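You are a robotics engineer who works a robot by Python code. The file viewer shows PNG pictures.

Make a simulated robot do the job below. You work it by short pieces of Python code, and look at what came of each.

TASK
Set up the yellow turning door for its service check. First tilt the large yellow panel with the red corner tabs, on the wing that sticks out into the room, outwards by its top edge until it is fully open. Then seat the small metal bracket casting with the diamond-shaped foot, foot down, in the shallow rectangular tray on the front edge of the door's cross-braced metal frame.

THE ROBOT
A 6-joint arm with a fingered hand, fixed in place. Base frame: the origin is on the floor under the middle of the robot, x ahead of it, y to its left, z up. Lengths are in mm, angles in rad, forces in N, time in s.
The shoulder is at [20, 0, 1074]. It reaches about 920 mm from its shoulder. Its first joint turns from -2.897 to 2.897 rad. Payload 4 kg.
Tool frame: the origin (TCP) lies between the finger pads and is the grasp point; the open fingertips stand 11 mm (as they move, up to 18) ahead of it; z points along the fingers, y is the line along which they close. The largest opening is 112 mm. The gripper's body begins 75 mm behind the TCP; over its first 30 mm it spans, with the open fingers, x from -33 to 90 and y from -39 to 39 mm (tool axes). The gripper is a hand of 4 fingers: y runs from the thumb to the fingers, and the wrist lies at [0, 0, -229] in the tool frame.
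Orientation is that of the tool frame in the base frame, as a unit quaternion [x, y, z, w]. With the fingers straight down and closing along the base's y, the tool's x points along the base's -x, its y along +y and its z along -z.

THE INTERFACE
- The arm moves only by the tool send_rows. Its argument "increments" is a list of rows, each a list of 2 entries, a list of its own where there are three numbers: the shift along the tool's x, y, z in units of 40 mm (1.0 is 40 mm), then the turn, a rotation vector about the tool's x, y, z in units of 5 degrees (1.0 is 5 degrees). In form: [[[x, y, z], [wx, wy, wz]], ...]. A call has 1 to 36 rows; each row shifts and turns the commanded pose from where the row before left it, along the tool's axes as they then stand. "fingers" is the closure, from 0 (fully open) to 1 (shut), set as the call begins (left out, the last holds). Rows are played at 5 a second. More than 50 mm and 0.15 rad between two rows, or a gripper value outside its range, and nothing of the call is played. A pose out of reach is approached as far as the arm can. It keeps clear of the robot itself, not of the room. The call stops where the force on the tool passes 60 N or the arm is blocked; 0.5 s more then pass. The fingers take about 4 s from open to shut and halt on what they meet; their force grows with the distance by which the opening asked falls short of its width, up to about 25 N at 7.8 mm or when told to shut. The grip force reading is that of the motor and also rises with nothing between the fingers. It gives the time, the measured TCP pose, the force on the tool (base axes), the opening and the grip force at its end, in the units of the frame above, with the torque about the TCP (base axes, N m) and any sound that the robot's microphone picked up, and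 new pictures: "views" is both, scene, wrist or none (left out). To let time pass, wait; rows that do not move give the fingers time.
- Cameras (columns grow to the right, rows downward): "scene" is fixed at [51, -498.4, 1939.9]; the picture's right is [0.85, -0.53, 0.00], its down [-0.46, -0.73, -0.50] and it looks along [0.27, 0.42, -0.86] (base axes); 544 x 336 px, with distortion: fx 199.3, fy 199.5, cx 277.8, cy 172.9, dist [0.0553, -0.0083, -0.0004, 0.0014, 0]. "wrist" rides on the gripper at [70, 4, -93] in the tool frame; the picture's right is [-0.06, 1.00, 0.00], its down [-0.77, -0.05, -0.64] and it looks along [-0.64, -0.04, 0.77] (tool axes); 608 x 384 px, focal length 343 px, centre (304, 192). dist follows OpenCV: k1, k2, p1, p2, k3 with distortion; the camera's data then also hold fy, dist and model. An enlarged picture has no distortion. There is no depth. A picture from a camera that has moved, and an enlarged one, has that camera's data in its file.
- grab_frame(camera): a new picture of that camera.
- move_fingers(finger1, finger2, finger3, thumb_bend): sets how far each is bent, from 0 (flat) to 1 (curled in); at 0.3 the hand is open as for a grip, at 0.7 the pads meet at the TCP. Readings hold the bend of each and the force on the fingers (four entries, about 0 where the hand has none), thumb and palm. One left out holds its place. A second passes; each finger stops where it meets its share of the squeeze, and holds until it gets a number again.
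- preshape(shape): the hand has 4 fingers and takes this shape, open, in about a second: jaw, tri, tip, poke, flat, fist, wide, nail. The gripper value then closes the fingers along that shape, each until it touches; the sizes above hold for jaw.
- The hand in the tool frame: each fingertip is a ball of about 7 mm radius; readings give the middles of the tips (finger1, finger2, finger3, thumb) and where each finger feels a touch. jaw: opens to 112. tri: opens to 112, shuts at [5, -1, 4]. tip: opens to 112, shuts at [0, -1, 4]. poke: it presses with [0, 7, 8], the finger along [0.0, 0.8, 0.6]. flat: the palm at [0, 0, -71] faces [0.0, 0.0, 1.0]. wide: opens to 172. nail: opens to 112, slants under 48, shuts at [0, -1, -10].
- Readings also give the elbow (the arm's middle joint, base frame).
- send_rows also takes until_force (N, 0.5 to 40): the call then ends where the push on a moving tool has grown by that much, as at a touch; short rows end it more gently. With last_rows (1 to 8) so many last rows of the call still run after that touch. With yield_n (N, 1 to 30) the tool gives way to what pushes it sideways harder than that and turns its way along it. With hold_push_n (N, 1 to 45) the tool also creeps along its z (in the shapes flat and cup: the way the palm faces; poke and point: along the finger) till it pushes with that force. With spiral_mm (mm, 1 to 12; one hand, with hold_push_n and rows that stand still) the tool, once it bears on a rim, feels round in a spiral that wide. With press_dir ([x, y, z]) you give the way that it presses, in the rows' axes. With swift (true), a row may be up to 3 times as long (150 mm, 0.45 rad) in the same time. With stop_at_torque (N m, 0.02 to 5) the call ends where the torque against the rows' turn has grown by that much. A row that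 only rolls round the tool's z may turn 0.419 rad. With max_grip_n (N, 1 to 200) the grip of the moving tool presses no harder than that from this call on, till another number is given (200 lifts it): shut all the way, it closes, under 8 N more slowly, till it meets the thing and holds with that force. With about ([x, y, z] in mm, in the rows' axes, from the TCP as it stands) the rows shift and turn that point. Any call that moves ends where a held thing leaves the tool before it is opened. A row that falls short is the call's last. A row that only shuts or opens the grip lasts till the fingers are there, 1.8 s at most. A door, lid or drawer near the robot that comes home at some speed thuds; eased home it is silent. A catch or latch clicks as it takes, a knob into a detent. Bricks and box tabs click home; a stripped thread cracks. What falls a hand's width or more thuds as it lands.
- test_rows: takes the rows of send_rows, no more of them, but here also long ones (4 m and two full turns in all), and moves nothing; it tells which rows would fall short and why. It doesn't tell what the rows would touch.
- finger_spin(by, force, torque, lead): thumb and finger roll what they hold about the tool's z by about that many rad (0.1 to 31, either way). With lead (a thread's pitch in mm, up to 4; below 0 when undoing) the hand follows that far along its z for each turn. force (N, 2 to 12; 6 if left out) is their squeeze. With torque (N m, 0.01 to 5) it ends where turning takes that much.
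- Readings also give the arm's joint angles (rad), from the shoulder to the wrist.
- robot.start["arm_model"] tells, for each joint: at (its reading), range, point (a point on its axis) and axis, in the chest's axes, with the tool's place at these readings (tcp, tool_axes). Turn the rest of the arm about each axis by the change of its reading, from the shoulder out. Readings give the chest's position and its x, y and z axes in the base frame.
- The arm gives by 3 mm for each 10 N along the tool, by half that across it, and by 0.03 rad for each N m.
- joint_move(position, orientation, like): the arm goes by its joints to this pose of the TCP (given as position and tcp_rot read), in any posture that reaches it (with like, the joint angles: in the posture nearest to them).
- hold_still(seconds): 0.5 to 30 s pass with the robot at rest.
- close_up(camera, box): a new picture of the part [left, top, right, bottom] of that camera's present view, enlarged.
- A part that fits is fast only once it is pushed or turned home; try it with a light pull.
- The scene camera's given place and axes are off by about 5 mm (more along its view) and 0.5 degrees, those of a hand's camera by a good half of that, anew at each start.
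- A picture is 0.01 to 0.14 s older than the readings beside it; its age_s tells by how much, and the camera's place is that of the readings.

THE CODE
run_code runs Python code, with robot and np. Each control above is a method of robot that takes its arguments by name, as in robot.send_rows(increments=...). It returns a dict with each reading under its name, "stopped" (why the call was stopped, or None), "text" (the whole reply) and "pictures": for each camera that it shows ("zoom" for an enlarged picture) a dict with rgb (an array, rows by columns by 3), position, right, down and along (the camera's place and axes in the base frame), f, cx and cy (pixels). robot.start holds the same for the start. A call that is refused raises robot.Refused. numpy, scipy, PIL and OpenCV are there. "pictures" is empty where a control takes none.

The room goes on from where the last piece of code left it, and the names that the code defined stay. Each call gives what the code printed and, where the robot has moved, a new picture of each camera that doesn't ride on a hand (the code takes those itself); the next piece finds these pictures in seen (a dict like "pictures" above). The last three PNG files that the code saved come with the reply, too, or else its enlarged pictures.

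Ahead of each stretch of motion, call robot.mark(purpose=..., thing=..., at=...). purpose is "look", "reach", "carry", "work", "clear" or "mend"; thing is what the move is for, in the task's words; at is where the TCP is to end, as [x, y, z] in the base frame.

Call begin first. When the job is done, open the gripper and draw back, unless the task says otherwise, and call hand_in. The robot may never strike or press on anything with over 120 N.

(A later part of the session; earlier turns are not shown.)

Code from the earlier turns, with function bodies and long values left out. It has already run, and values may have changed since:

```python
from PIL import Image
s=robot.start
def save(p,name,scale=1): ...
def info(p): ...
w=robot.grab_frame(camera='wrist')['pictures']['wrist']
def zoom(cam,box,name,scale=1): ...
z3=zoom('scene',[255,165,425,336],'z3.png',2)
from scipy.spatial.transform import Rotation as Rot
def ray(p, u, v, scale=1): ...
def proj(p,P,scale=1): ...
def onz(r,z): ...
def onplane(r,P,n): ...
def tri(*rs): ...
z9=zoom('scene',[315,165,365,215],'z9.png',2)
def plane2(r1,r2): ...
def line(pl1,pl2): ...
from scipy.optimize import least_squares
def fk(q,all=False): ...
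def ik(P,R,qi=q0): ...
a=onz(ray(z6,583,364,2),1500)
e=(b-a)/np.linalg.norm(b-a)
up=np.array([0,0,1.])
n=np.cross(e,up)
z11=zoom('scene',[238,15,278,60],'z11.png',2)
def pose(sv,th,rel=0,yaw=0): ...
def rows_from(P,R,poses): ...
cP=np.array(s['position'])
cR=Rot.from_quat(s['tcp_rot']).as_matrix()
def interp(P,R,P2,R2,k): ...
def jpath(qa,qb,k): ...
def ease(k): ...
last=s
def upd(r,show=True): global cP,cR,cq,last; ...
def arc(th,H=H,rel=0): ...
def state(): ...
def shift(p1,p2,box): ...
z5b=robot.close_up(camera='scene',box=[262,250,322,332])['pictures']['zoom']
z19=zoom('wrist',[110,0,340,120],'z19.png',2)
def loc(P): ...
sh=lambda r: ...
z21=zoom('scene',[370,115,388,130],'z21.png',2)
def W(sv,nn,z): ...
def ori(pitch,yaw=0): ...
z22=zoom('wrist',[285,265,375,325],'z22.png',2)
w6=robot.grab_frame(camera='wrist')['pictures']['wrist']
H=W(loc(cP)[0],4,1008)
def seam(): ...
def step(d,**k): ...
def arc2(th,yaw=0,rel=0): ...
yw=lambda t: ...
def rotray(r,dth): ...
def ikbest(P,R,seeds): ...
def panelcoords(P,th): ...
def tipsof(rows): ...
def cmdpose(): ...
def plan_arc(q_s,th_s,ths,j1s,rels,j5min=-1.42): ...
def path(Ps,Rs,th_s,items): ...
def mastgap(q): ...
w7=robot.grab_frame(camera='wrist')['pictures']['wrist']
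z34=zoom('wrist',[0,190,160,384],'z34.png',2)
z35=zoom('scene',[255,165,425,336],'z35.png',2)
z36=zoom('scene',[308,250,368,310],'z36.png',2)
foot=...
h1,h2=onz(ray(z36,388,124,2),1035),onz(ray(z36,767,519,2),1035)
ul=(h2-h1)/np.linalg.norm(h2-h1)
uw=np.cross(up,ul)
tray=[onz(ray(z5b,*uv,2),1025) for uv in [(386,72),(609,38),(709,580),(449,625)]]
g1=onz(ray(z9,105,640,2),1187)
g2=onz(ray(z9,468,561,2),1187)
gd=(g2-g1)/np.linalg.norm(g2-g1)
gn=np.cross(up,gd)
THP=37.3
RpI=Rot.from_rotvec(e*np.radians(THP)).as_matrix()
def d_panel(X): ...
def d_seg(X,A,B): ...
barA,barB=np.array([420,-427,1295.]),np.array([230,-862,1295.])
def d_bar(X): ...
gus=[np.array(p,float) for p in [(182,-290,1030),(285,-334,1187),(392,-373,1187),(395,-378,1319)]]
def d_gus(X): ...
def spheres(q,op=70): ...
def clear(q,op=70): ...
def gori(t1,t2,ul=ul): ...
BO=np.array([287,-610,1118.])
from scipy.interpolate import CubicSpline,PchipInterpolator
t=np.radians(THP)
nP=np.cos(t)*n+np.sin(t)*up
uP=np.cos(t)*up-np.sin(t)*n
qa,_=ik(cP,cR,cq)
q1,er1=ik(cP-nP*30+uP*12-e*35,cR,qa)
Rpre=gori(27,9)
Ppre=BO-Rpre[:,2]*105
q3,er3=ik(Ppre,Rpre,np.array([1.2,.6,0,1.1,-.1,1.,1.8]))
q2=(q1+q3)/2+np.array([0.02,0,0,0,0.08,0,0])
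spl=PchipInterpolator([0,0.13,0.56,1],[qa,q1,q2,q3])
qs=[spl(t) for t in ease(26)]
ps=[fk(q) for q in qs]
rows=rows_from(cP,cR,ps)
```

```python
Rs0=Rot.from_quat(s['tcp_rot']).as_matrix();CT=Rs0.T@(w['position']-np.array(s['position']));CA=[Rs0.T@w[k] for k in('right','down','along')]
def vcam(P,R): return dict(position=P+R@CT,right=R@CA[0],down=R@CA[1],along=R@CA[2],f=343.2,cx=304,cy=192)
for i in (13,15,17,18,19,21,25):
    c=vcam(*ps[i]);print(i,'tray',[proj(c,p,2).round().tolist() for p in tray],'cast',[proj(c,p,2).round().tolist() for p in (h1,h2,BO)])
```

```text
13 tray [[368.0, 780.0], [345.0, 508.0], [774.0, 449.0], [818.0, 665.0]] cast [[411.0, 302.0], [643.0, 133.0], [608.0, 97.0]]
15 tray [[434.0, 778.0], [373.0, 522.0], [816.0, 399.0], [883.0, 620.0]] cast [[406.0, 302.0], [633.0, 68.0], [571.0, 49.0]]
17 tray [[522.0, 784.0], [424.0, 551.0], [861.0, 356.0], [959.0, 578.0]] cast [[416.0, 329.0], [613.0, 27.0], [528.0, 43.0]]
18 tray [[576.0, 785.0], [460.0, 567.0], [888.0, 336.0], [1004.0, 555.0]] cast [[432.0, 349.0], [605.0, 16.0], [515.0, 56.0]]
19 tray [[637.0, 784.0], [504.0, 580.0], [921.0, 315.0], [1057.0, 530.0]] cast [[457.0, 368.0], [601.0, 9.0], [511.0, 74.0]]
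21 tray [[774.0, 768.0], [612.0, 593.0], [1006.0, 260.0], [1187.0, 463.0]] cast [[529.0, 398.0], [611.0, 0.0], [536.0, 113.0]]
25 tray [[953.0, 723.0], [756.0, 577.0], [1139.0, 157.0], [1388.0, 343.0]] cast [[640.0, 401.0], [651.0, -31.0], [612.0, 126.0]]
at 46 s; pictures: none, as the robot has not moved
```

```python
robot.mark(purpose='reach',thing='small metal bracket casting',at=BO.round().tolist())
upd(robot.send_rows(increments=rows[:18],fingers=0.3))
w8=robot.grab_frame(camera='wrist')['pictures']['wrist']; save(w8,'w8.png',2); print(info(w8))
z37=zoom('wrist',[150,0,390,215],'z37.png',2)
z38=zoom('scene',[308,250,368,310],'z38.png',2)
```

```text
clock: 49.6
position: [195.2, -537.7, 1231.0]
tcp_rot: [0.864, -0.339, 0.321, 0.187]
wrist_force: [-1.0, -0.7, 0.1]
moment: [0.02, 0.0, 0.0]
width: 77.3
grip_force: 0.1
shape: jaw
bend: [0.42, 0.42, 0.42, 0.43]
finger forces: [0.1, 0.0, 0.1, 0.0, 0.0, 0.0]
fingertips: [[19.7, 44.6, 3.8], [0.3, 45.9, 5.5], [-19.2, 46.2, 5.4], [-0.2, -47.5, 2.6]]
joint angles: [1.47, 0.236, 0.0, 1.62, -0.454, 0.56, 1.237]
elbow: [33.3, -127.9, 1440.2]
joints allow a turn about the tool's z of: [1.745, -4.189]
chest position: [0.5, -0.2, 1074.6]
chest axes: [[1.0, 0.0, 0.0], [0.0, 1.0, 0.0], [0.0, 0.0, 1.0]]
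{'position': array([ 192.3, -523. , 1347.2]), 'right': array([-0.741, -0.669,  0.061]), 'down': array([-0.672,  0.738, -0.062]), 'along': array([-0.004, -0.087, -0.996]), 'f': 343.2, 'cx': 304.0, 'cy': 192.0, 'age_s': 0.104}
z37.png (384, 608, 3) {'position': array([ 192.3, -523. , 1347.2]), 'right': array([-0.741, -0.669,  0.061]), 'down': array([-0.672,  0.738, -0.062]), 'along': array([-0.004, -0.087, -0.996]), 'f': 613.0, 'cx': 364.7, 'cy': 342.9, 'age_s': 0.104}
z38.png (333, 544, 3) {'position': array([  51. , -498.4, 1939.9]), 'right': array([ 0.847, -0.532,  0.   ]), 'down': array([-0.46 , -0.733, -0.502]), 'along': array([ 0.267,  0.425, -0.865]), 'f': 1140.4, 'cx': -65.2, 'cy': -432.8, 'age_s': 0.113}
at 50 s; pictures: scene, w8.png, z37.png, z38.png
```

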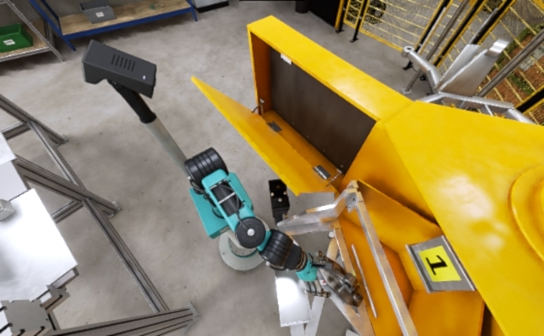

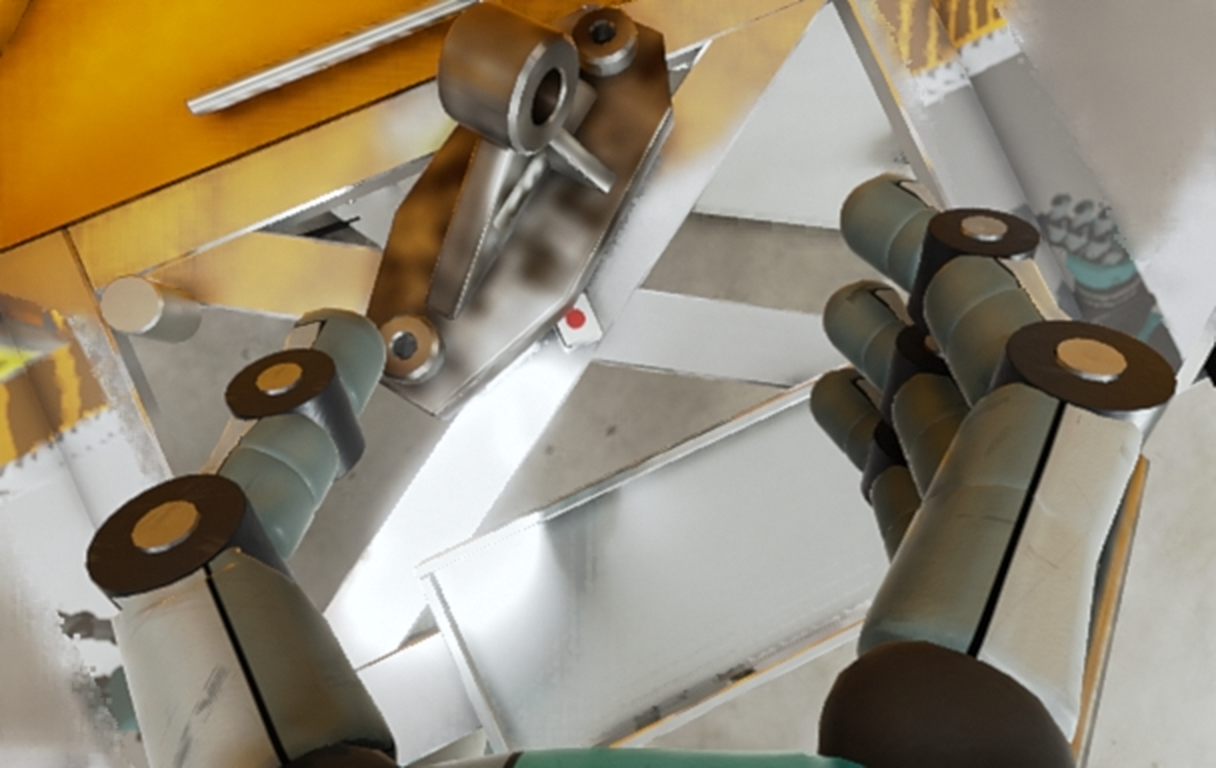

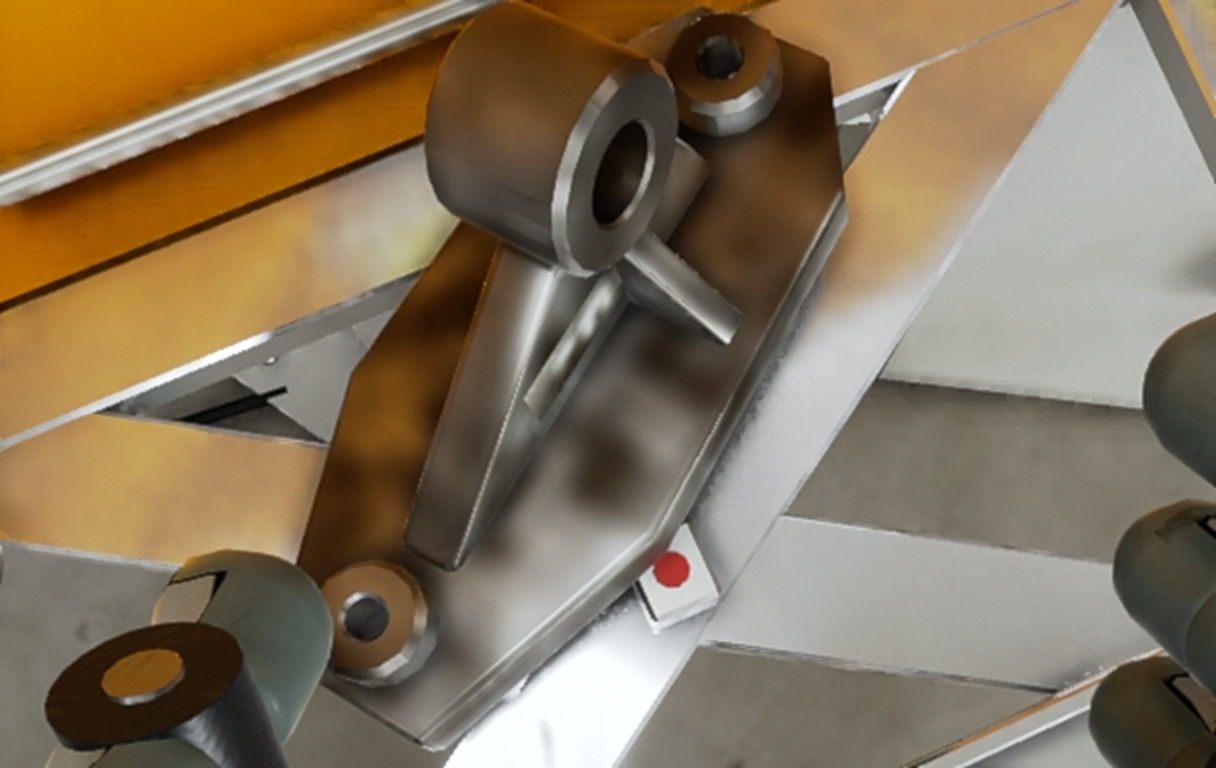

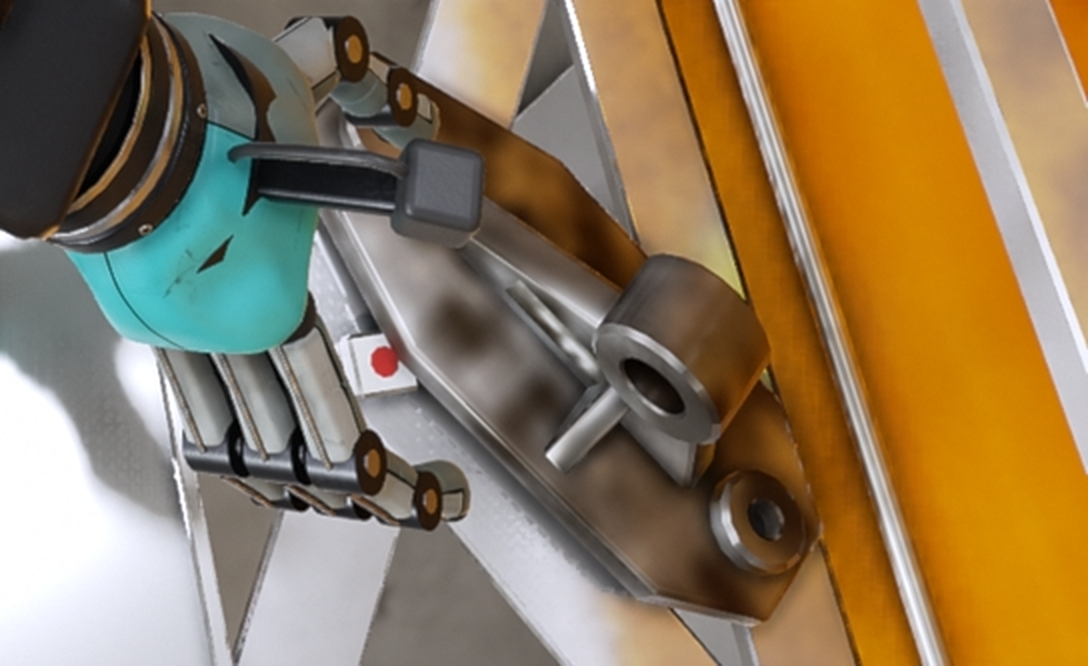

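```python
z39=zoom('wrist',[180,220,440,384],'z39.png',2)
z40=zoom('wrist',[0,30,240,190],'z40.png',2)
z41=zoom('wrist',[300,0,540,200],'z41.png',2)
```

```text
z39.png (384, 608, 3) {'position': array([ 192.3, -523. , 1347.2]), 'right': array([-0.741, -0.669,  0.061]), 'down': array([-0.672,  0.738, -0.062]), 'along': array([-0.004, -0.087, -0.996]), 'f': 802.5, 'cx': 290.0, 'cy': -65.0, 'age_s': 0.104}
z40.png (384, 608, 3) {'position': array([ 192.3, -523. , 1347.2]), 'right': array([-0.741, -0.669,  0.061]), 'down': array([-0.672,  0.738, -0.062]), 'along': array([-0.004, -0.087, -0.996]), 'f': 823.7, 'cx': 729.6, 'cy': 388.8, 'age_s': 0.104}
z41.png (384, 608, 3) {'position': array([ 192.3, -523. , 1347.2]), 'right': array([-0.741, -0.669,  0.061]), 'down': array([-0.672,  0.738, -0.062]), 'along': array([-0.004, -0.087, -0.996]), 'f': 658.9, 'cx': 81.3, 'cy': 368.6, 'age_s': 0.104}
at 50 s; pictures: z39.png, z40.png, z41.png
```

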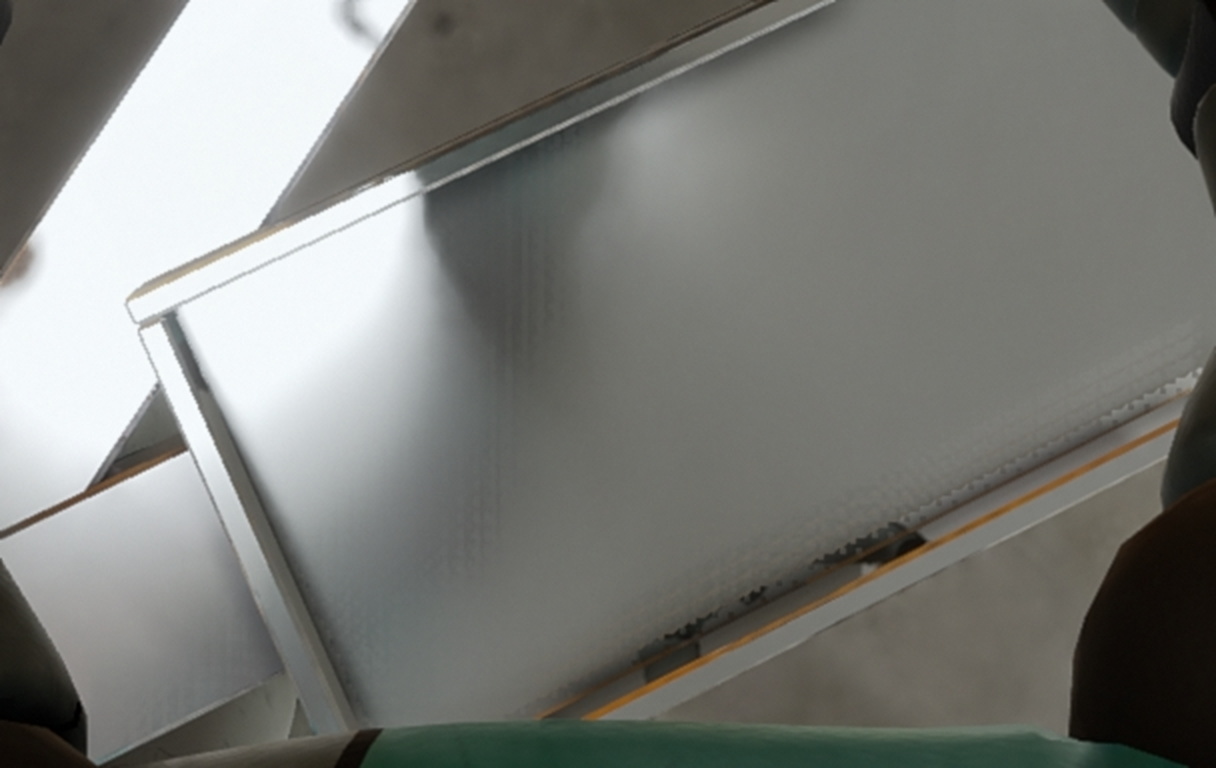

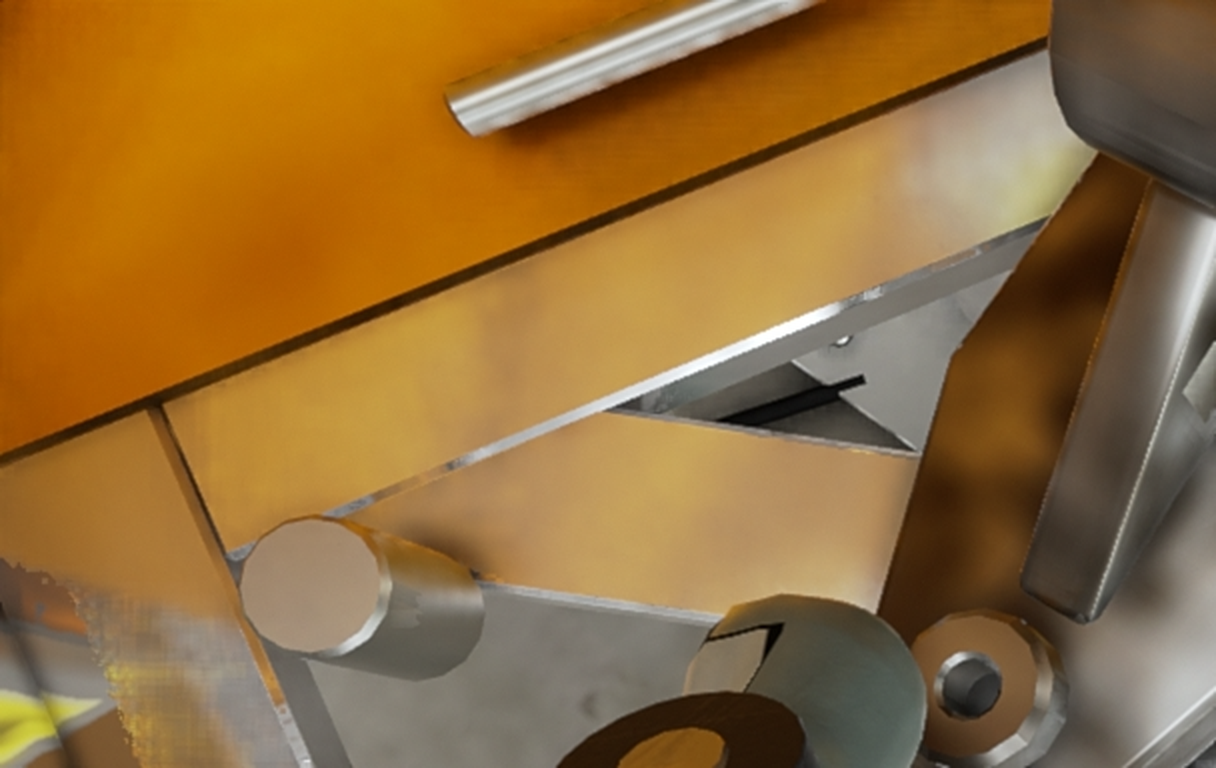

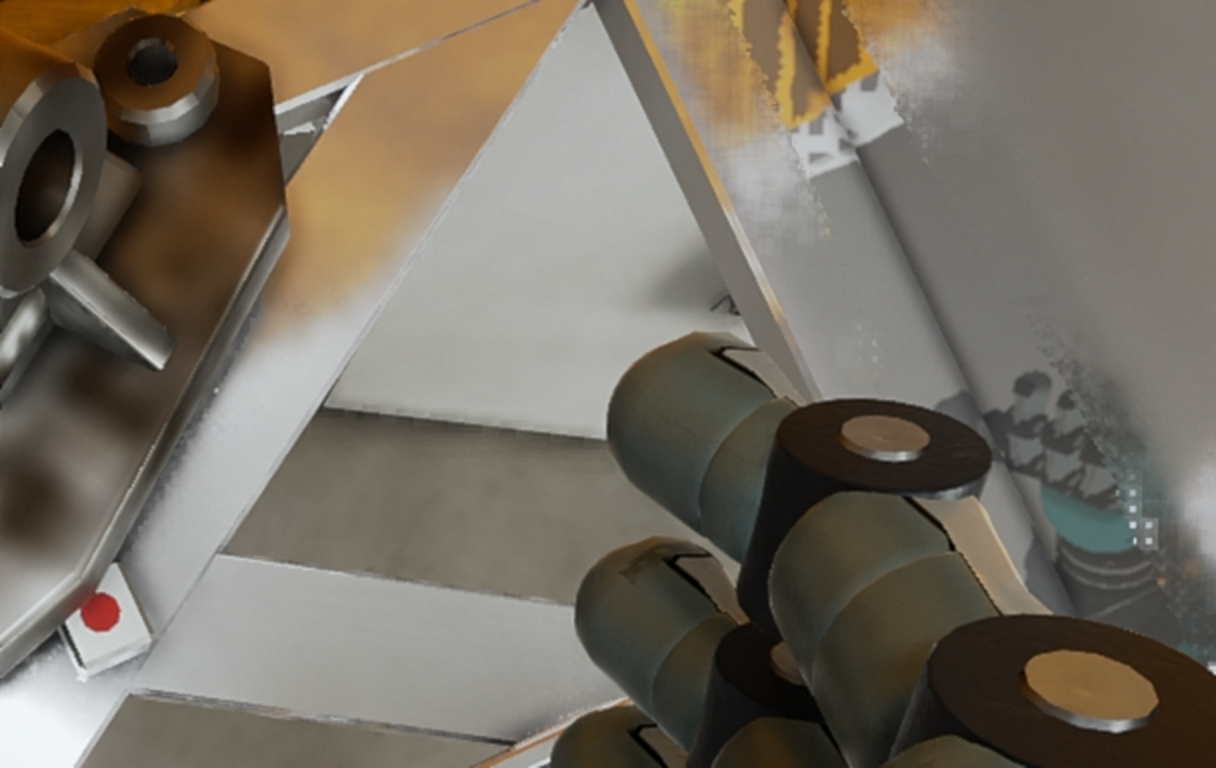

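```python
OBS={'peg':[(z34,175,202),(z40,310,584),(z35,515,275)],
 'rod':[(z34,338,74),(z40,458,114),(z35,598,317)],
 'vee':[(z34,275,232),(z40,606,410),(z35,541,328)],
 'far':[(z34,924,392),(z41,589,0)],
 'dot':[(z37,670,569),(z36,384,361)],
 'x1':[(z37,700,644),(z36,319,372)],
 'x2':[(z37,779,515),(z36,411,479)],
 'traycorner':[(z39,124,302),(z36,116,57)],
 'h1':[(z37,364,616),(z36,388,124)],
 'h2':[(z37,718,57),(z36,767,519)],
 'bore':[(z37,623,174),(z36,651,386)],
 'c_nl':[(z37,420,741),(z36,296,141)],
 'c_ml':[(z37,652,530),(z36,420,355)],
 'c_fl':[(z37,838,193),(z36,655,596)],
 'c_f':[(z37,828,60),(z36,768,619)],
 'c_mr':[(z37,353,372),(z36,560,162)],
 'tip1':[(w8,888,215),(z38,441,489)],
}
for k,o in OBS.items():
    rs=[ray(p,u,v,2) for p,u,v in o]
    print(k,*tri(*rs[:2]),*(tri(*rs) if len(rs)>2 else ''))
print([(cP+cR@np.array(t)).round(1) for t in last['fingertips']],[proj(w8,cP+cR@np.array(t),2).round() for t in last['fingertips']],[proj(z38,cP+cR@np.array(t),2).round() for t in last['fingertips']])
```

```text
peg [ 362.483 -438.6   1049.83 ] [0.4, 0.4] [ 361.718 -441.005 1048.359] [1.8, 3.1, 4.6]
rod [ 413.75  -516.037 1034.341] [0.8, 0.8] [ 415.197 -520.892 1030.117] [1.3, 5.3, 6.2]
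vee [ 366.355 -491.811 1013.438] [0.3, 0.3] [ 365.16  -496.297 1009.685] [3.0, 5.6, 8.2]
far [ 239.221 -769.303 1023.678] [1.4, 1.4]
dot [ 230.145 -572.569  967.914] [2.1, 2.1]
x1 [ 206.861 -561.557  973.004] [2.5, 2.5]
x2 [ 217.141 -610.473  953.947] [1.2, 1.2]
traycorner [ 197.317 -437.251 1048.696] [3.0, 3.0]
h1 [ 243.484 -508.543 1141.146] [0.9, 0.9]
h2 [ 304.676 -676.308 1026.469] [3.2, 3.2]
bore [ 284.897 -618.148 1074.339] [2.9, 2.9]
c_nl [ 228.474 -495.031 1087.13 ] [3.4, 3.4]
c_ml [ 244.066 -578.971  959.477] [2.3, 2.3]
c_fl [ 259.687 -676.58  1011.533] [2.4, 2.4]
c_f [ 285.833 -700.153 1018.755] [2.2, 2.2]
c_mr [ 307.002 -547.617 1056.865] [4.1, 4.1]
tip1 [ 175.779 -585.245 1236.758] [0.5, 0.5]
[array([ 176.4, -580.2, 1246.4]), array([ 165.3, -572.9, 1232.1]), array([ 154.1, -564. , 1218.9]), array([ 229.7, -505.8, 1224. ])] [array([894., 220.]), array([875., 318.]), array([858., 402.]), array([343., 357.])] [array([441., 469.]), array([379., 468.]), array([317., 461.]), array([404., 105.])]
at 50 s; pictures: none, as the robot has not moved
```

```python
def isscene(p): return abs(p['position'][2]-1939.9)<0.5
def corr(p,x):
    if not isscene(p): return p
    q=dict(p);R=Rot.from_rotvec(x[3:6]).as_matrix();q['position']=p['position']+x[:3]
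    for k in('right','down','along'): q[k]=R@p[k]
    return q
OBS.pop('tip1',None)
OBS['tab']=[(z19,428,207),(z11,516,486.5)]
OBS['signa']=[(w7,692,168),(z35,1052,477)];OBS['signb']=[(w7,627,60),(z35,943,274)];OBS['lab']=[(w7,619,104),(z35,936,313)]
OBS['knee']=[(w7,121,278),(z9,468,562)]
OBS['railc']=[(z22,700,512),(z21,495,317),(w6,645,738)]
ZP={'x1':1015,'x2':1015,'vee':1015}
def bundle():
    keys=list(OBS);X0=np.concatenate([tri(*[ray(p,u,v,2) for p,u,v in OBS[k]])[0] for k in keys])
    def f(x):
        r=list(x[:3]/5)+list(x[3:6]/0.009)
        for i,k in enumerate(keys):
            P=x[6+3*i:9+3*i]
            for p,u,v in OBS[k]:
                r+=list((proj(corr(p,x),P,2)-[u,v])/2/p['f']/(0.0012 if isscene(p) else 0.004))
            if k in ZP: r.append((P[2]-ZP[k])/3)
        return np.array(r)
    r=least_squares(f,np.r_[np.zeros(6),X0],x_scale=np.r_[np.ones(3),np.ones(3)*.002,np.ones(len(X0))]);print(r.x[:6],np.sqrt(np.mean(r.fun**2)))
    return r.x[:6],{k:r.x[6+3*i:9+3*i] for i,k in enumerate(keys)}
XC,PTS=bundle()
for k,v in PTS.items(): print(k,v.round(1))
footw=[onz(ray(z37,*uv,2),1029) for uv in [(420,741),(652,530),(838,193),(828,60),(353,372)]];print(np.round(footw))
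h1,h2=onz(ray(z37,364,616,2),1038),onz(ray(z37,718,57,2),1038);print(h1,h2,np.linalg.norm(h1-h2),np.degrees(np.arctan2(*(h2-h1)[1::-1])))
ul=(h2-h1)/np.linalg.norm(h2-h1);uw=np.cross(up,ul)
for off in (13,15,17,19):
    print(off,[onplane(ray(z37,*uv,2),h1-uw*off,uw).round() for uv in [(623,174),(585,275),(653,62)]],[onplane(ray(z37,*uv,2),h1+uw*off,uw).round() for uv in [(452,213),(510,0)]])
tray=[onz(ray(corr(z5b,XC),*uv,2),1027) for uv in [(386,72),(609,38),(709,580),(449,625)]]
print(np.round(tray,1),[round(np.linalg.norm(tray[i]-tray[i-1]),1) for i in range(4)],np.mean(tray,0),np.degrees(np.arctan2(*(tray[3]-tray[0])[1::-1])))
print([onz(ray(z39,*uv,2),1027).round(1) for uv in [(124,302),(775,0),(650,717),(1165,460),(312,733)]])
```

```text
[-2.759 -1.366 -0.03   0.008 -0.007  0.01 ] 0.5173593360468657
peg [ 361.8 -437.4 1050.7]
rod [ 415.4 -516.9 1033.4]
vee [ 364.3 -492.6 1013.9]
far [ 238.4 -769.1 1023.8]
dot [ 222.2 -561.7 1038. ]
x1 [ 204.7 -554.2 1015.1]
x2 [ 212.3 -596.8 1014.5]
traycorner [ 200.4 -430.4 1030.9]
h1 [ 269.6 -501.8 1042.5]
h2 [ 299.9 -664.6 1049.6]
bore [ 279.  -608.2 1100.3]
c_nl [ 237.8 -488.8 1043.7]
c_ml [ 232.1 -565.9 1045.3]
c_fl [ 255.4 -662.9 1042.2]
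c_f [ 282.1 -687.1 1042.8]
c_mr [ 320.  -545.4 1025.2]
tab [ 447.   328.6 1458. ]
signa [ 428.7 -715.9 1407.5]
signb [ 474.1 -607.7 1410. ]
lab [ 463.7 -625.7 1390.1]
knee [ 385.9 -372.8 1194.5]
railc [ 523.1 -285.1 1504.9]
[[ 240. -487. 1029.]
 [ 234. -567. 1029.]
 [ 258. -669. 1029.]
 [ 285. -695. 1029.]
 [ 318. -545. 1029.]]
[ 270.475 -501.489 1038.   ] [ 303.786 -670.194 1038.   ] 171.9620925386217 -78.83060001348271
13 [array([ 278., -608., 1102.]), array([ 275., -591., 1084.]), array([ 281., -620., 1125.])] [array([ 299., -579., 1099.]), array([ 305., -608., 1131.])]
15 [array([ 276., -605., 1109.]), array([ 273., -589., 1092.]), array([ 278., -617., 1131.])] [array([ 301., -580., 1093.]), array([ 307., -609., 1126.])]
17 [array([ 273., -603., 1116.]), array([ 270., -587., 1100.]), array([ 275., -614., 1138.])] [array([ 303., -581., 1088.]), array([ 309., -611., 1121.])]
19 [array([ 271., -600., 1123.]), array([ 268., -585., 1107.]), array([ 273., -611., 1145.])] [array([ 306., -582., 1083.]), array([ 312., -613., 1117.])]
[[  97.  -385.5 1027. ]
 [ 201.1 -430.7 1027. ]
 [ 111.5 -636.7 1027. ]
 [   6.2 -590.5 1027. ]] [np.float64(224.3), np.float64(113.5), np.float64(224.6), np.float64(115.0)] [ 103.961 -510.836 1027.   ] -113.89588378175303
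[array([ 200.4, -429.2, 1027. ]), array([ 144.6, -558. , 1027. ]), array([  70.5, -437.7, 1027. ]), array([  25.1, -542.1, 1027. ]), array([ 118.1, -393.2, 1027. ])]
at 50 s; pictures: none, as the robot has not moved
```

```python
BO=np.array([289,-601,1105.])
barA,barB=np.array([418,-421,1298.]),np.array([232,-858,1298.])
Rpre=gori(25,10,ul);Ppre=BO-Rpre[:,2]*62
qa,_=ik(cP,cR,cq);q3,er3=ik(Ppre,Rpre,np.array([1.2,.6,0,1.1,-.1,1.,1.8]))
q2,_=ik(Ppre-Rpre[:,2]*32-uw*8,gori(28,9,ul),q3)
spl=PchipInterpolator([0,0.75,1],[qa,q2,q3])
qs=[spl(t) for t in ease(12)]
for q in qs: print(fk(q)[0].round(),q.round(2),clear(q,66))
qg,_=ik(BO,Rpre,q3);print(qg,clear(qg,60))
ps=[fk(q) for q in qs];rows=rows_from(cP,cR,ps)
t_=robot.test_rows(increments=rows)['text'];print(t_)
assert t_.startswith('every') and min(c[0] for q in qs for c in clear(q,66))>22
upd(robot.send_rows(increments=rows,fingers=0.45))
w9=robot.grab_frame(camera='wrist')['pictures']['wrist']; save(w9,'w9.png',2); print(info(w9))
z42=zoom('wrist',[180,0,430,290],'z42.png',2)
z43=zoom('scene',[200,150,400,320],'z43.png',2)
```

```text
[ 198. -540. 1230.] [ 1.45  0.25  0.    1.6  -0.42  0.58  1.28] [(89, 'wrist'), (133, 'finger'), (161, 'finger')]
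[ 204. -545. 1227.] [ 1.41  0.26  0.    1.56 -0.36  0.63  1.37] [(80, 'wrist'), (125, 'finger'), (165, 'finger')]
[ 213. -549. 1223.] [ 1.36  0.29  0.    1.52 -0.3   0.68  1.46] [(69, 'wrist'), (113, 'finger'), (168, 'finger')]
[ 222. -552. 1218.] [ 1.32  0.32  0.    1.47 -0.24  0.73  1.55] [(58, 'wrist'), (101, 'finger'), (165, 'box')]
[ 232. -554. 1213.] [ 1.29  0.34  0.    1.43 -0.2   0.78  1.63] [(47, 'wrist'), (90, 'finger'), (158, 'box')]
[ 241. -557. 1207.] [ 1.26  0.37  0.    1.4  -0.16  0.81  1.7 ] [(39, 'wrist'), (82, 'finger'), (152, 'box')]
[ 249. -560. 1201.] [ 1.24  0.4   0.    1.36 -0.14  0.84  1.75] [(34, 'wrist'), (76, 'cam'), (148, 'box')]
[ 255. -564. 1193.] [ 1.22  0.43  0.    1.33 -0.13  0.86  1.79] [(33, 'fore'), (67, 'cam'), (146, 'box')]
[ 259. -570. 1185.] [ 1.22  0.46  0.    1.3  -0.13  0.88  1.82] [(29, 'fore'), (60, 'cam'), (147, 'box')]
[ 265. -574. 1174.] [ 1.22  0.49  0.    1.28 -0.14  0.89  1.84] [(28, 'fore'), (51, 'cam'), (147, 'box')]
[ 271. -577. 1165.] [ 1.22  0.52  0.    1.26 -0.16  0.89  1.85] [(29, 'fore'), (45, 'cam'), (147, 'box')]
[ 273. -578. 1160.] [ 1.22  0.53  0.    1.25 -0.17  0.9   1.85] [(29, 'fore'), (42, 'cam'), (147, 'box')]
[ 1.201  0.631  0.     1.252 -0.141  0.795  1.831] [(30, 'elbow'), (55, 'cam'), (137, 'wrist')]
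every row is in reach
fingertips at the last pose, as now bent (base frame): [[232.0, -608.0, 1158.0], [229.0, -591.0, 1149.0], [226.0, -574.0, 1141.0], [317.0, -566.0, 1165.0]]
clock: 52.4
position: [272.9, -576.9, 1159.4]
tcp_rot: [0.764, -0.602, 0.22, 0.072]
wrist_force: [-1.0, -0.3, -0.1]
moment: [0.02, -0.01, 0.02]
width: 62.2
grip_force: 0.1
shape: jaw
bend: [0.48, 0.48, 0.48, 0.48]
finger forces: [0.1, 0.1, 0.0, 0.0, 0.0, 0.0]
fingertips: [[19.1, 36.8, 4.5], [0.1, 38.1, 5.3], [-18.3, 36.4, 4.8], [0.5, -39.0, 3.3]]
joint angles: [1.216, 0.527, 0.0, 1.258, -0.169, 0.894, 1.845]
elbow: [96.9, -214.6, 1388.9]
joints allow a turn about the tool's z of: [1.047, -4.712]
chest position: [0.5, -0.2, 1074.6]
chest axes: [[1.0, 0.0, 0.0], [0.0, 1.0, 0.0], [0.0, 0.0, 1.0]]
{'position': array([ 259.3, -605.9, 1270.4]), 'right': array([-0.961, -0.207, -0.182]), 'down': array([-0.25 ,  0.933,  0.258]), 'along': array([ 0.116,  0.293, -0.949]), 'f': 343.2, 'cx': 304.0, 'cy': 192.0, 'age_s': 0.105}
z42.png (384, 608, 3) {'position': array([ 259.3, -605.9, 1270.4]), 'right': array([-0.961, -0.207, -0.182]), 'down': array([-0.25 ,  0.933,  0.258]), 'along': array([ 0.116,  0.293, -0.949]), 'f': 454.4, 'cx': 302.7, 'cy': 254.2, 'age_s': 0.105}
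z43.png (333, 544, 3) {'position': array([  51. , -498.4, 1939.9]), 'right': array([ 0.847, -0.532,  0.   ]), 'down': array([-0.46 , -0.733, -0.502]), 'along': array([ 0.267,  0.425, -0.865]), 'f': 399.6, 'cx': 229.4, 'cy': 45.7, 'age_s': 0.114}
at 52 s; pictures: scene, w9.png, z42.png, z43.png
```

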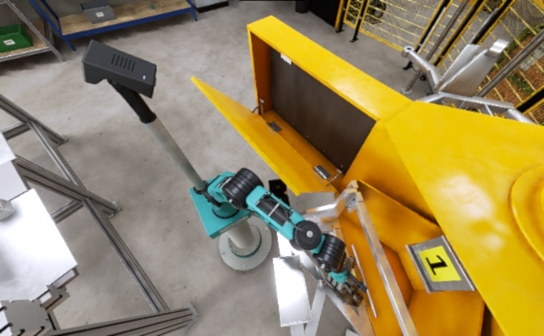

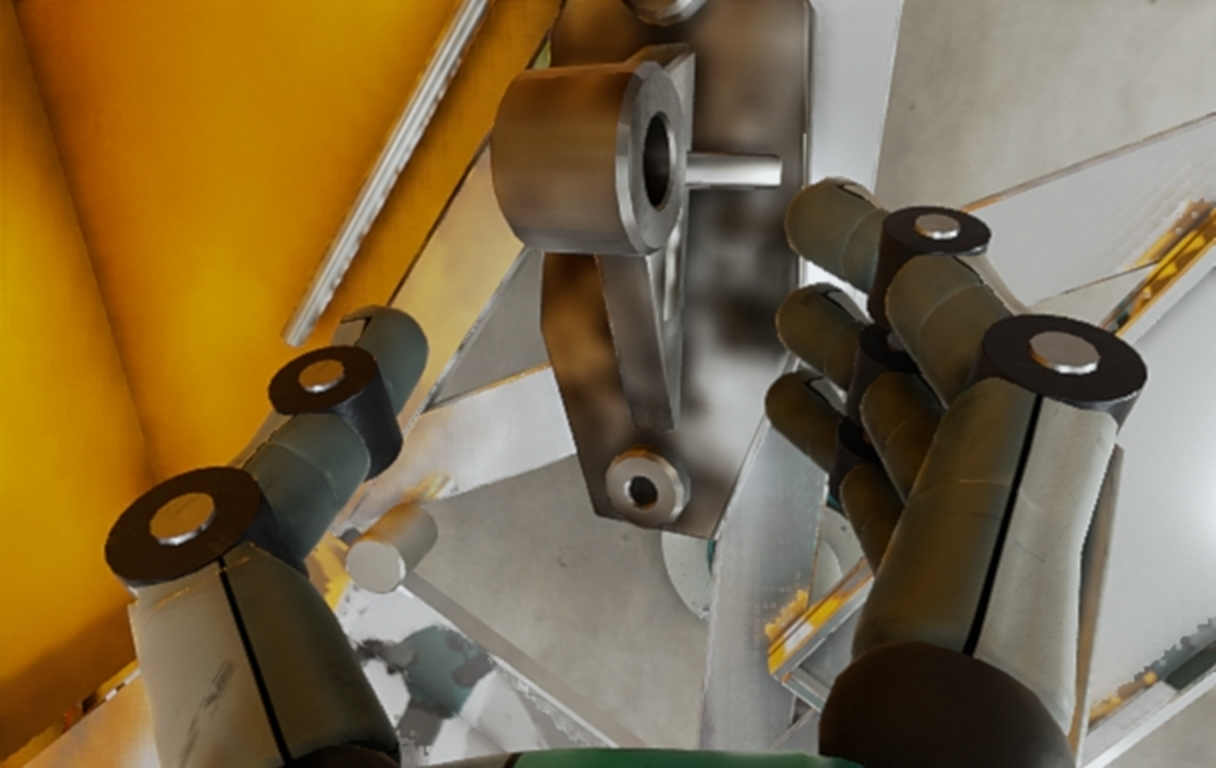

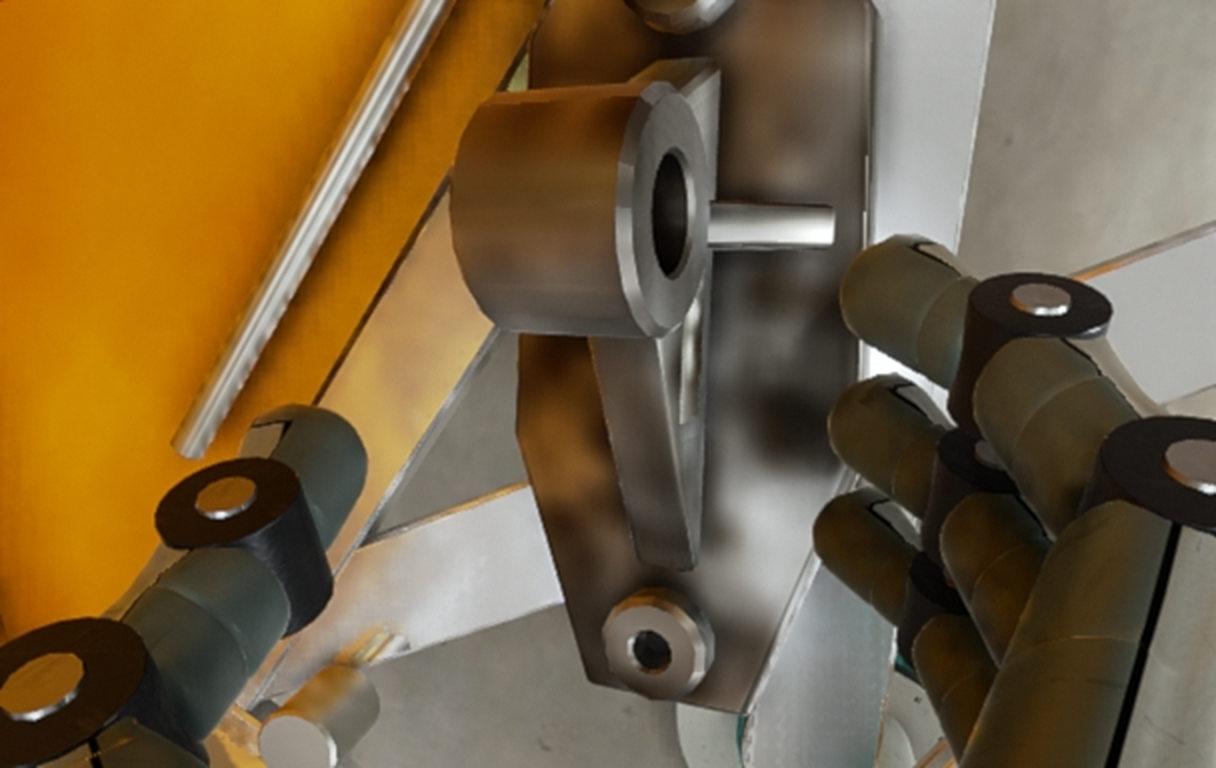

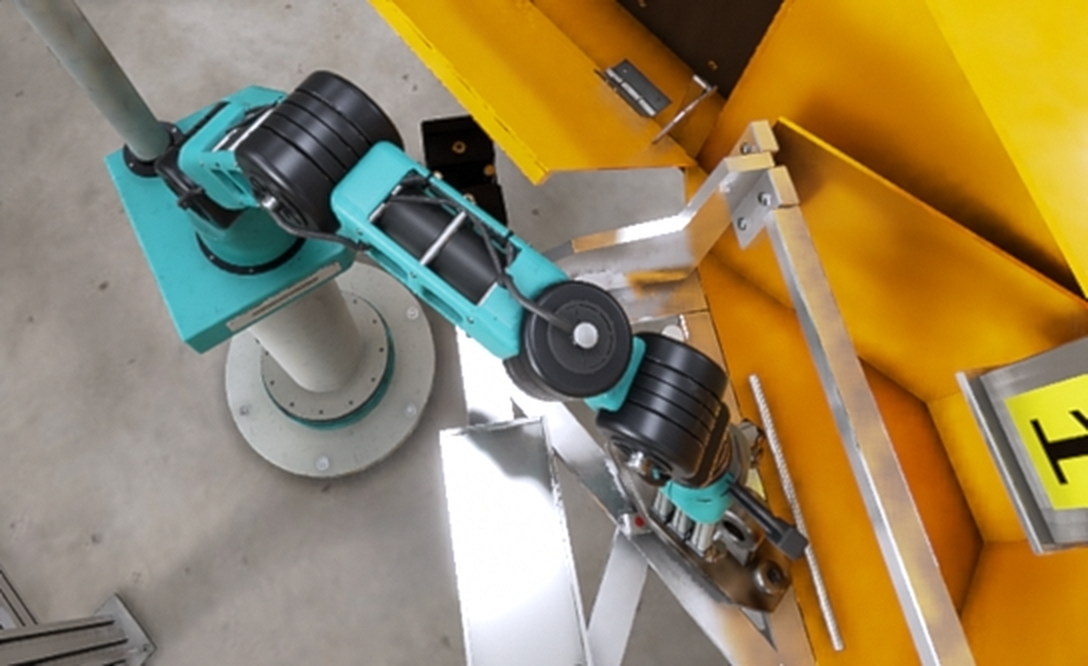

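```python
OBS['bore'].append((z42,673,213));OBS['h1'].append((z42,650,651));OBS['c_nl'].append((z42,745,712));OBS['c_mr'].append((z42,518,430));OBS['c_fl'].append((z42,866,2))
OBS['peg'].append((w9,374,567));OBS['rod'].append((z42,186,452));OBS['vee'].append((z42,362,545));OBS['traycorner'].append((w9,772,677))
OBS['rib1']=[(z37,728,346),(z42,833,245),(z36,546,456)];OBS['rib2']=[(z37,743,314),(z42,833,206),(z36,566,473)]
OBS['web1']=[(z37,456,570),(z42,695,569),(z36,411,196)]
for k,o in OBS.items():
    rs=[ray(p,u,v,2) for p,u,v in o if not isscene(p)]
    if len(rs)>1: print(k,*tri(*rs))
XC,PTS=bundle()
for k,v in PTS.items(): print(k,v.round(1))
```

```text
peg [ 362.657 -439.08  1048.623] [0.2, 1.1, 1.0]
rod [ 414.289 -516.603 1033.441] [0.8, 1.0, 0.5]
vee [ 366.504 -492.686 1011.701] [0.3, 1.4, 1.5]
far [ 239.221 -769.303 1023.678] [1.4, 1.4]
traycorner [ 199.86  -430.217 1029.223] [0.6, 0.6]
h1 [ 267.036 -502.547 1049.891] [0.5, 0.5]
bore [ 280.59  -610.277 1094.671] [0.0, 0.0]
c_nl [ 238.083 -488.587 1041.474] [0.5, 0.5]
c_fl [ 255.532 -662.825 1042.676] [0.2, 0.2]
c_mr [ 319.2   -545.986 1025.371] [0.6, 0.6]
railc [ 521.379 -282.576 1505.153] [0.3, 0.3]
rib1 [ 248.552 -612.12  1047.192] [0.0, 0.0]
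rib2 [ 250.948 -620.217 1048.9  ] [0.0, 0.0]
web1 [ 260.7   -525.357 1041.833] [0.1, 0.1]
[-2.55  -1.662  0.669  0.008 -0.006  0.01 ] 0.5349043782636688
peg [ 362.6 -438.1 1048.3]
rod [ 415.  -517.1 1033.3]
vee [ 364.7 -493.3 1012.7]
far [ 238.4 -769.1 1023.8]
dot [ 222.8 -562.5 1032.6]
x1 [ 204.4 -554.5 1014.9]
x2 [ 212.1 -597.3 1014.1]
traycorner [ 200.  -430.6 1029.9]
h1 [ 267.2 -502.5 1049.8]
h2 [ 300.2 -665.5 1048. ]
bore [ 280.6 -610.  1094.5]
c_nl [ 237.8 -489.1 1042.1]
c_ml [ 233.  -566.8 1039. ]
c_fl [ 255.5 -663.6 1040.8]
c_f [ 282.3 -688.  1041.1]
c_mr [ 319.4 -545.9 1024.9]
tab [ 447.2  328.7 1458. ]
signa [ 428.9 -716.6 1407.4]
signb [ 474.2 -608.2 1410. ]
lab [ 463.9 -626.2 1390. ]
knee [ 386.  -373.  1194.1]
railc [ 523.2 -285.3 1504.9]
rib1 [ 248.7 -612.3 1048.3]
rib2 [ 251.  -620.  1049.6]
web1 [ 260.9 -525.6 1042.9]
at 52 s; pictures: none, as the robot has not moved
```

```python
z44=zoom('wrist',[235,20,355,135],'z44.png',2)
def crop(p,box,k,name):
    im=Image.fromarray(np.asarray(p['rgb']).astype(np.uint8)).crop(box);im=im.resize((im.width*k,im.height*k),Image.BICUBIC);im.save(name)
    q=dict(p);q['cx']=p['cx']-box[0];q['cy']=p['cy']-box[1];q['rgb']=np.asarray(p['rgb'])[box[1]:box[3],box[0]:box[2]];return q
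c37=crop(z37,(190,0,390,150),5,'c37.png')
c36=crop(z36,(280,115,400,235),6,'c36.png')
```

```text
z44.png (384, 608, 3) {'position': array([ 259.3, -605.9, 1270.4]), 'right': array([-0.961, -0.207, -0.182]), 'down': array([-0.25 ,  0.933,  0.258]), 'along': array([ 0.116,  0.293, -0.949]), 'f': 1146.0, 'cx': 334.1, 'cy': 574.3, 'age_s': 0.105}
at 52 s; pictures: z44.png, c37.png, c36.png
```

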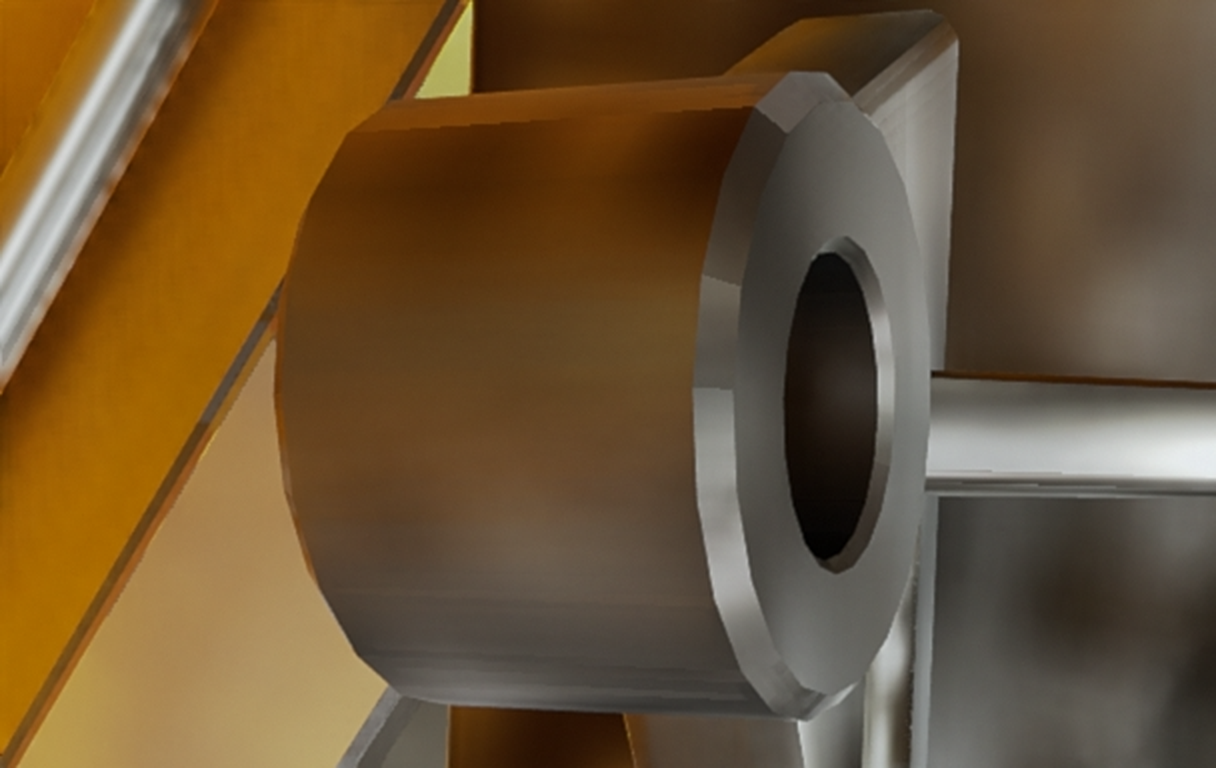

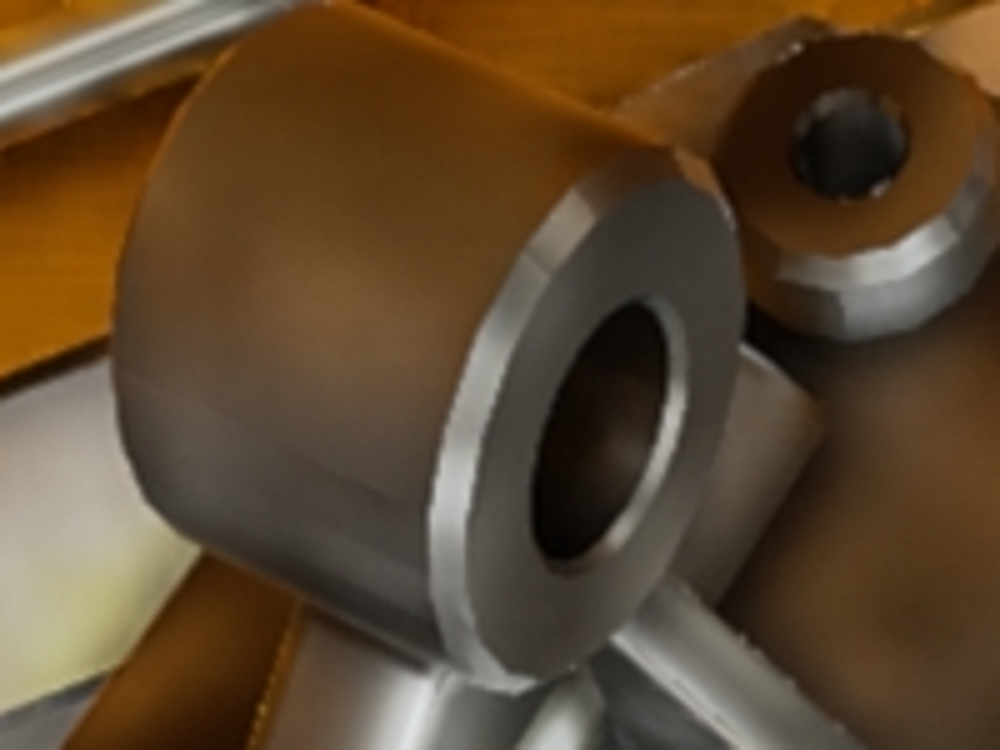

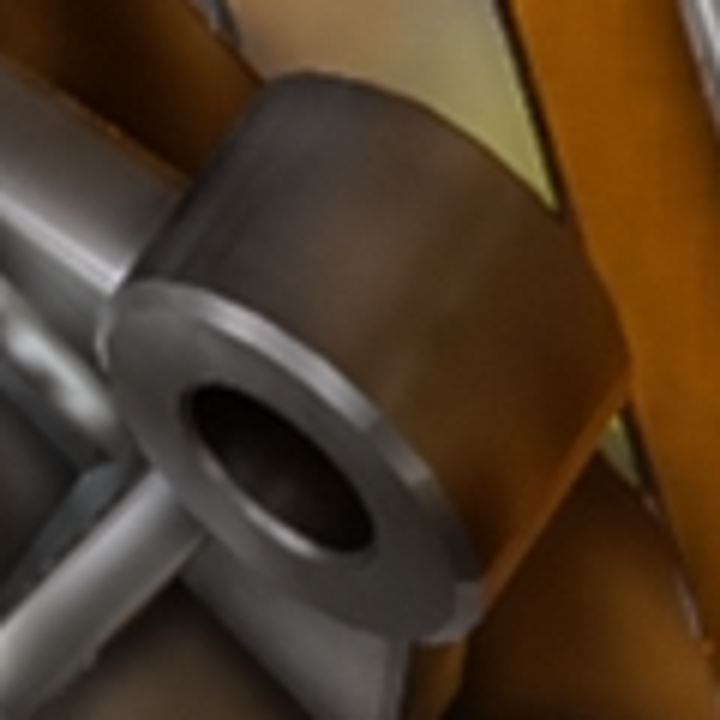

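```python
E=[(z44,2,{'bore':[(848,238),(876,272),(893,365),(890,460),(870,540),(838,573),(797,522),(784,420),(793,310),(815,257)],
 'flat':[(790,133),(762,197),(741,287),(734,389),(737,490),(755,590),(778,655),(808,690),(850,100),(905,185),(930,380),(895,640)],
 'out':[(755,107),(724,178),(702,275),(693,387),(696,497),(716,608),(743,677)],
 'back':[(348,135),(309,203),(284,295),(275,390),(286,497),(318,590),(355,657)]}),
 (c37,5,{'bore':[(648,295),(683,330),(688,400),(655,495),(610,558),(565,574),(530,510),(545,410),(595,325)],
 'flat':[(680,182),(600,222),(553,278),(510,355),(478,445),(466,540),(478,630),(520,675),(620,635),(700,490),(744,330),(730,225)],
 'out':[(572,192),(525,250),(478,332),(443,430),(428,530),(440,630)],
 'back':[(250,30),(200,78),(155,160),(120,260),(110,350),(125,460),(155,515)]}),
 (corr(c36,XC),6,{'bore':[(183,400),(215,383),(290,415),(355,480),(375,530),(335,558),(260,530),(198,465)],
 'out':[(150,281),(230,300),(310,352),(380,415),(432,475),(470,545)],
 'back':[(330,73),(410,100),(490,150),(560,215),(610,295)]})]
def bossres(x,E):
    C=x[:3];ax=np.array([np.cos(x[3])*np.cos(x[4]),np.sin(x[3])*np.cos(x[4]),np.sin(x[4])]);u=np.cross(ax,up);u/=np.linalg.norm(u);v=np.cross(u,ax)
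    T=np.linspace(0,2*np.pi,1441);circ=np.outer(np.cos(T),u)+np.outer(np.sin(T),v);r=[]
    geo={'bore':(x[5],0),'flat':(x[6],0),'out':(x[7],x[7]-x[6]),'back':(x[7],x[8])}
    for p,k,d in E:
        for nm,pts in d.items():
            rad,off=geo[nm];D=C+ax*off+rad*circ-p['position'];z=D@p['along']
            uv=np.c_[D@p['right']/z,D@p['down']/z]*p['f']+[p['cx'],p['cy']]
            if isscene(p): uv=uv+x[9:11]
            for pt in pts:
                q=(np.array(pt)+.5)/k-.5;i=np.linalg.norm(uv[:-1]-q,axis=1).argmin();t=uv[i+1]-uv[i];t/=np.linalg.norm(t)
                dd=q-uv[i];r.append((t[0]*dd[1]-t[1]*dd[0])*z[i]/p['f'])
    return np.array(r)
r=least_squares(bossres,[280.6,-610,1094.6,np.radians(11),np.radians(-8),11,20,22,28,0,0],args=(E,));xb=r.x
print(xb,np.degrees(xb[3:5]),np.sqrt(np.mean(r.fun**2)))
```

```text
[ 280.004 -609.799 1095.651    0.2     -0.25    11.633   20.493   22.506
   34.295    0.       0.   ] [ 11.456 -14.342] 0.24722764712211548
at 52 s; pictures: none, as the robot has not moved
```

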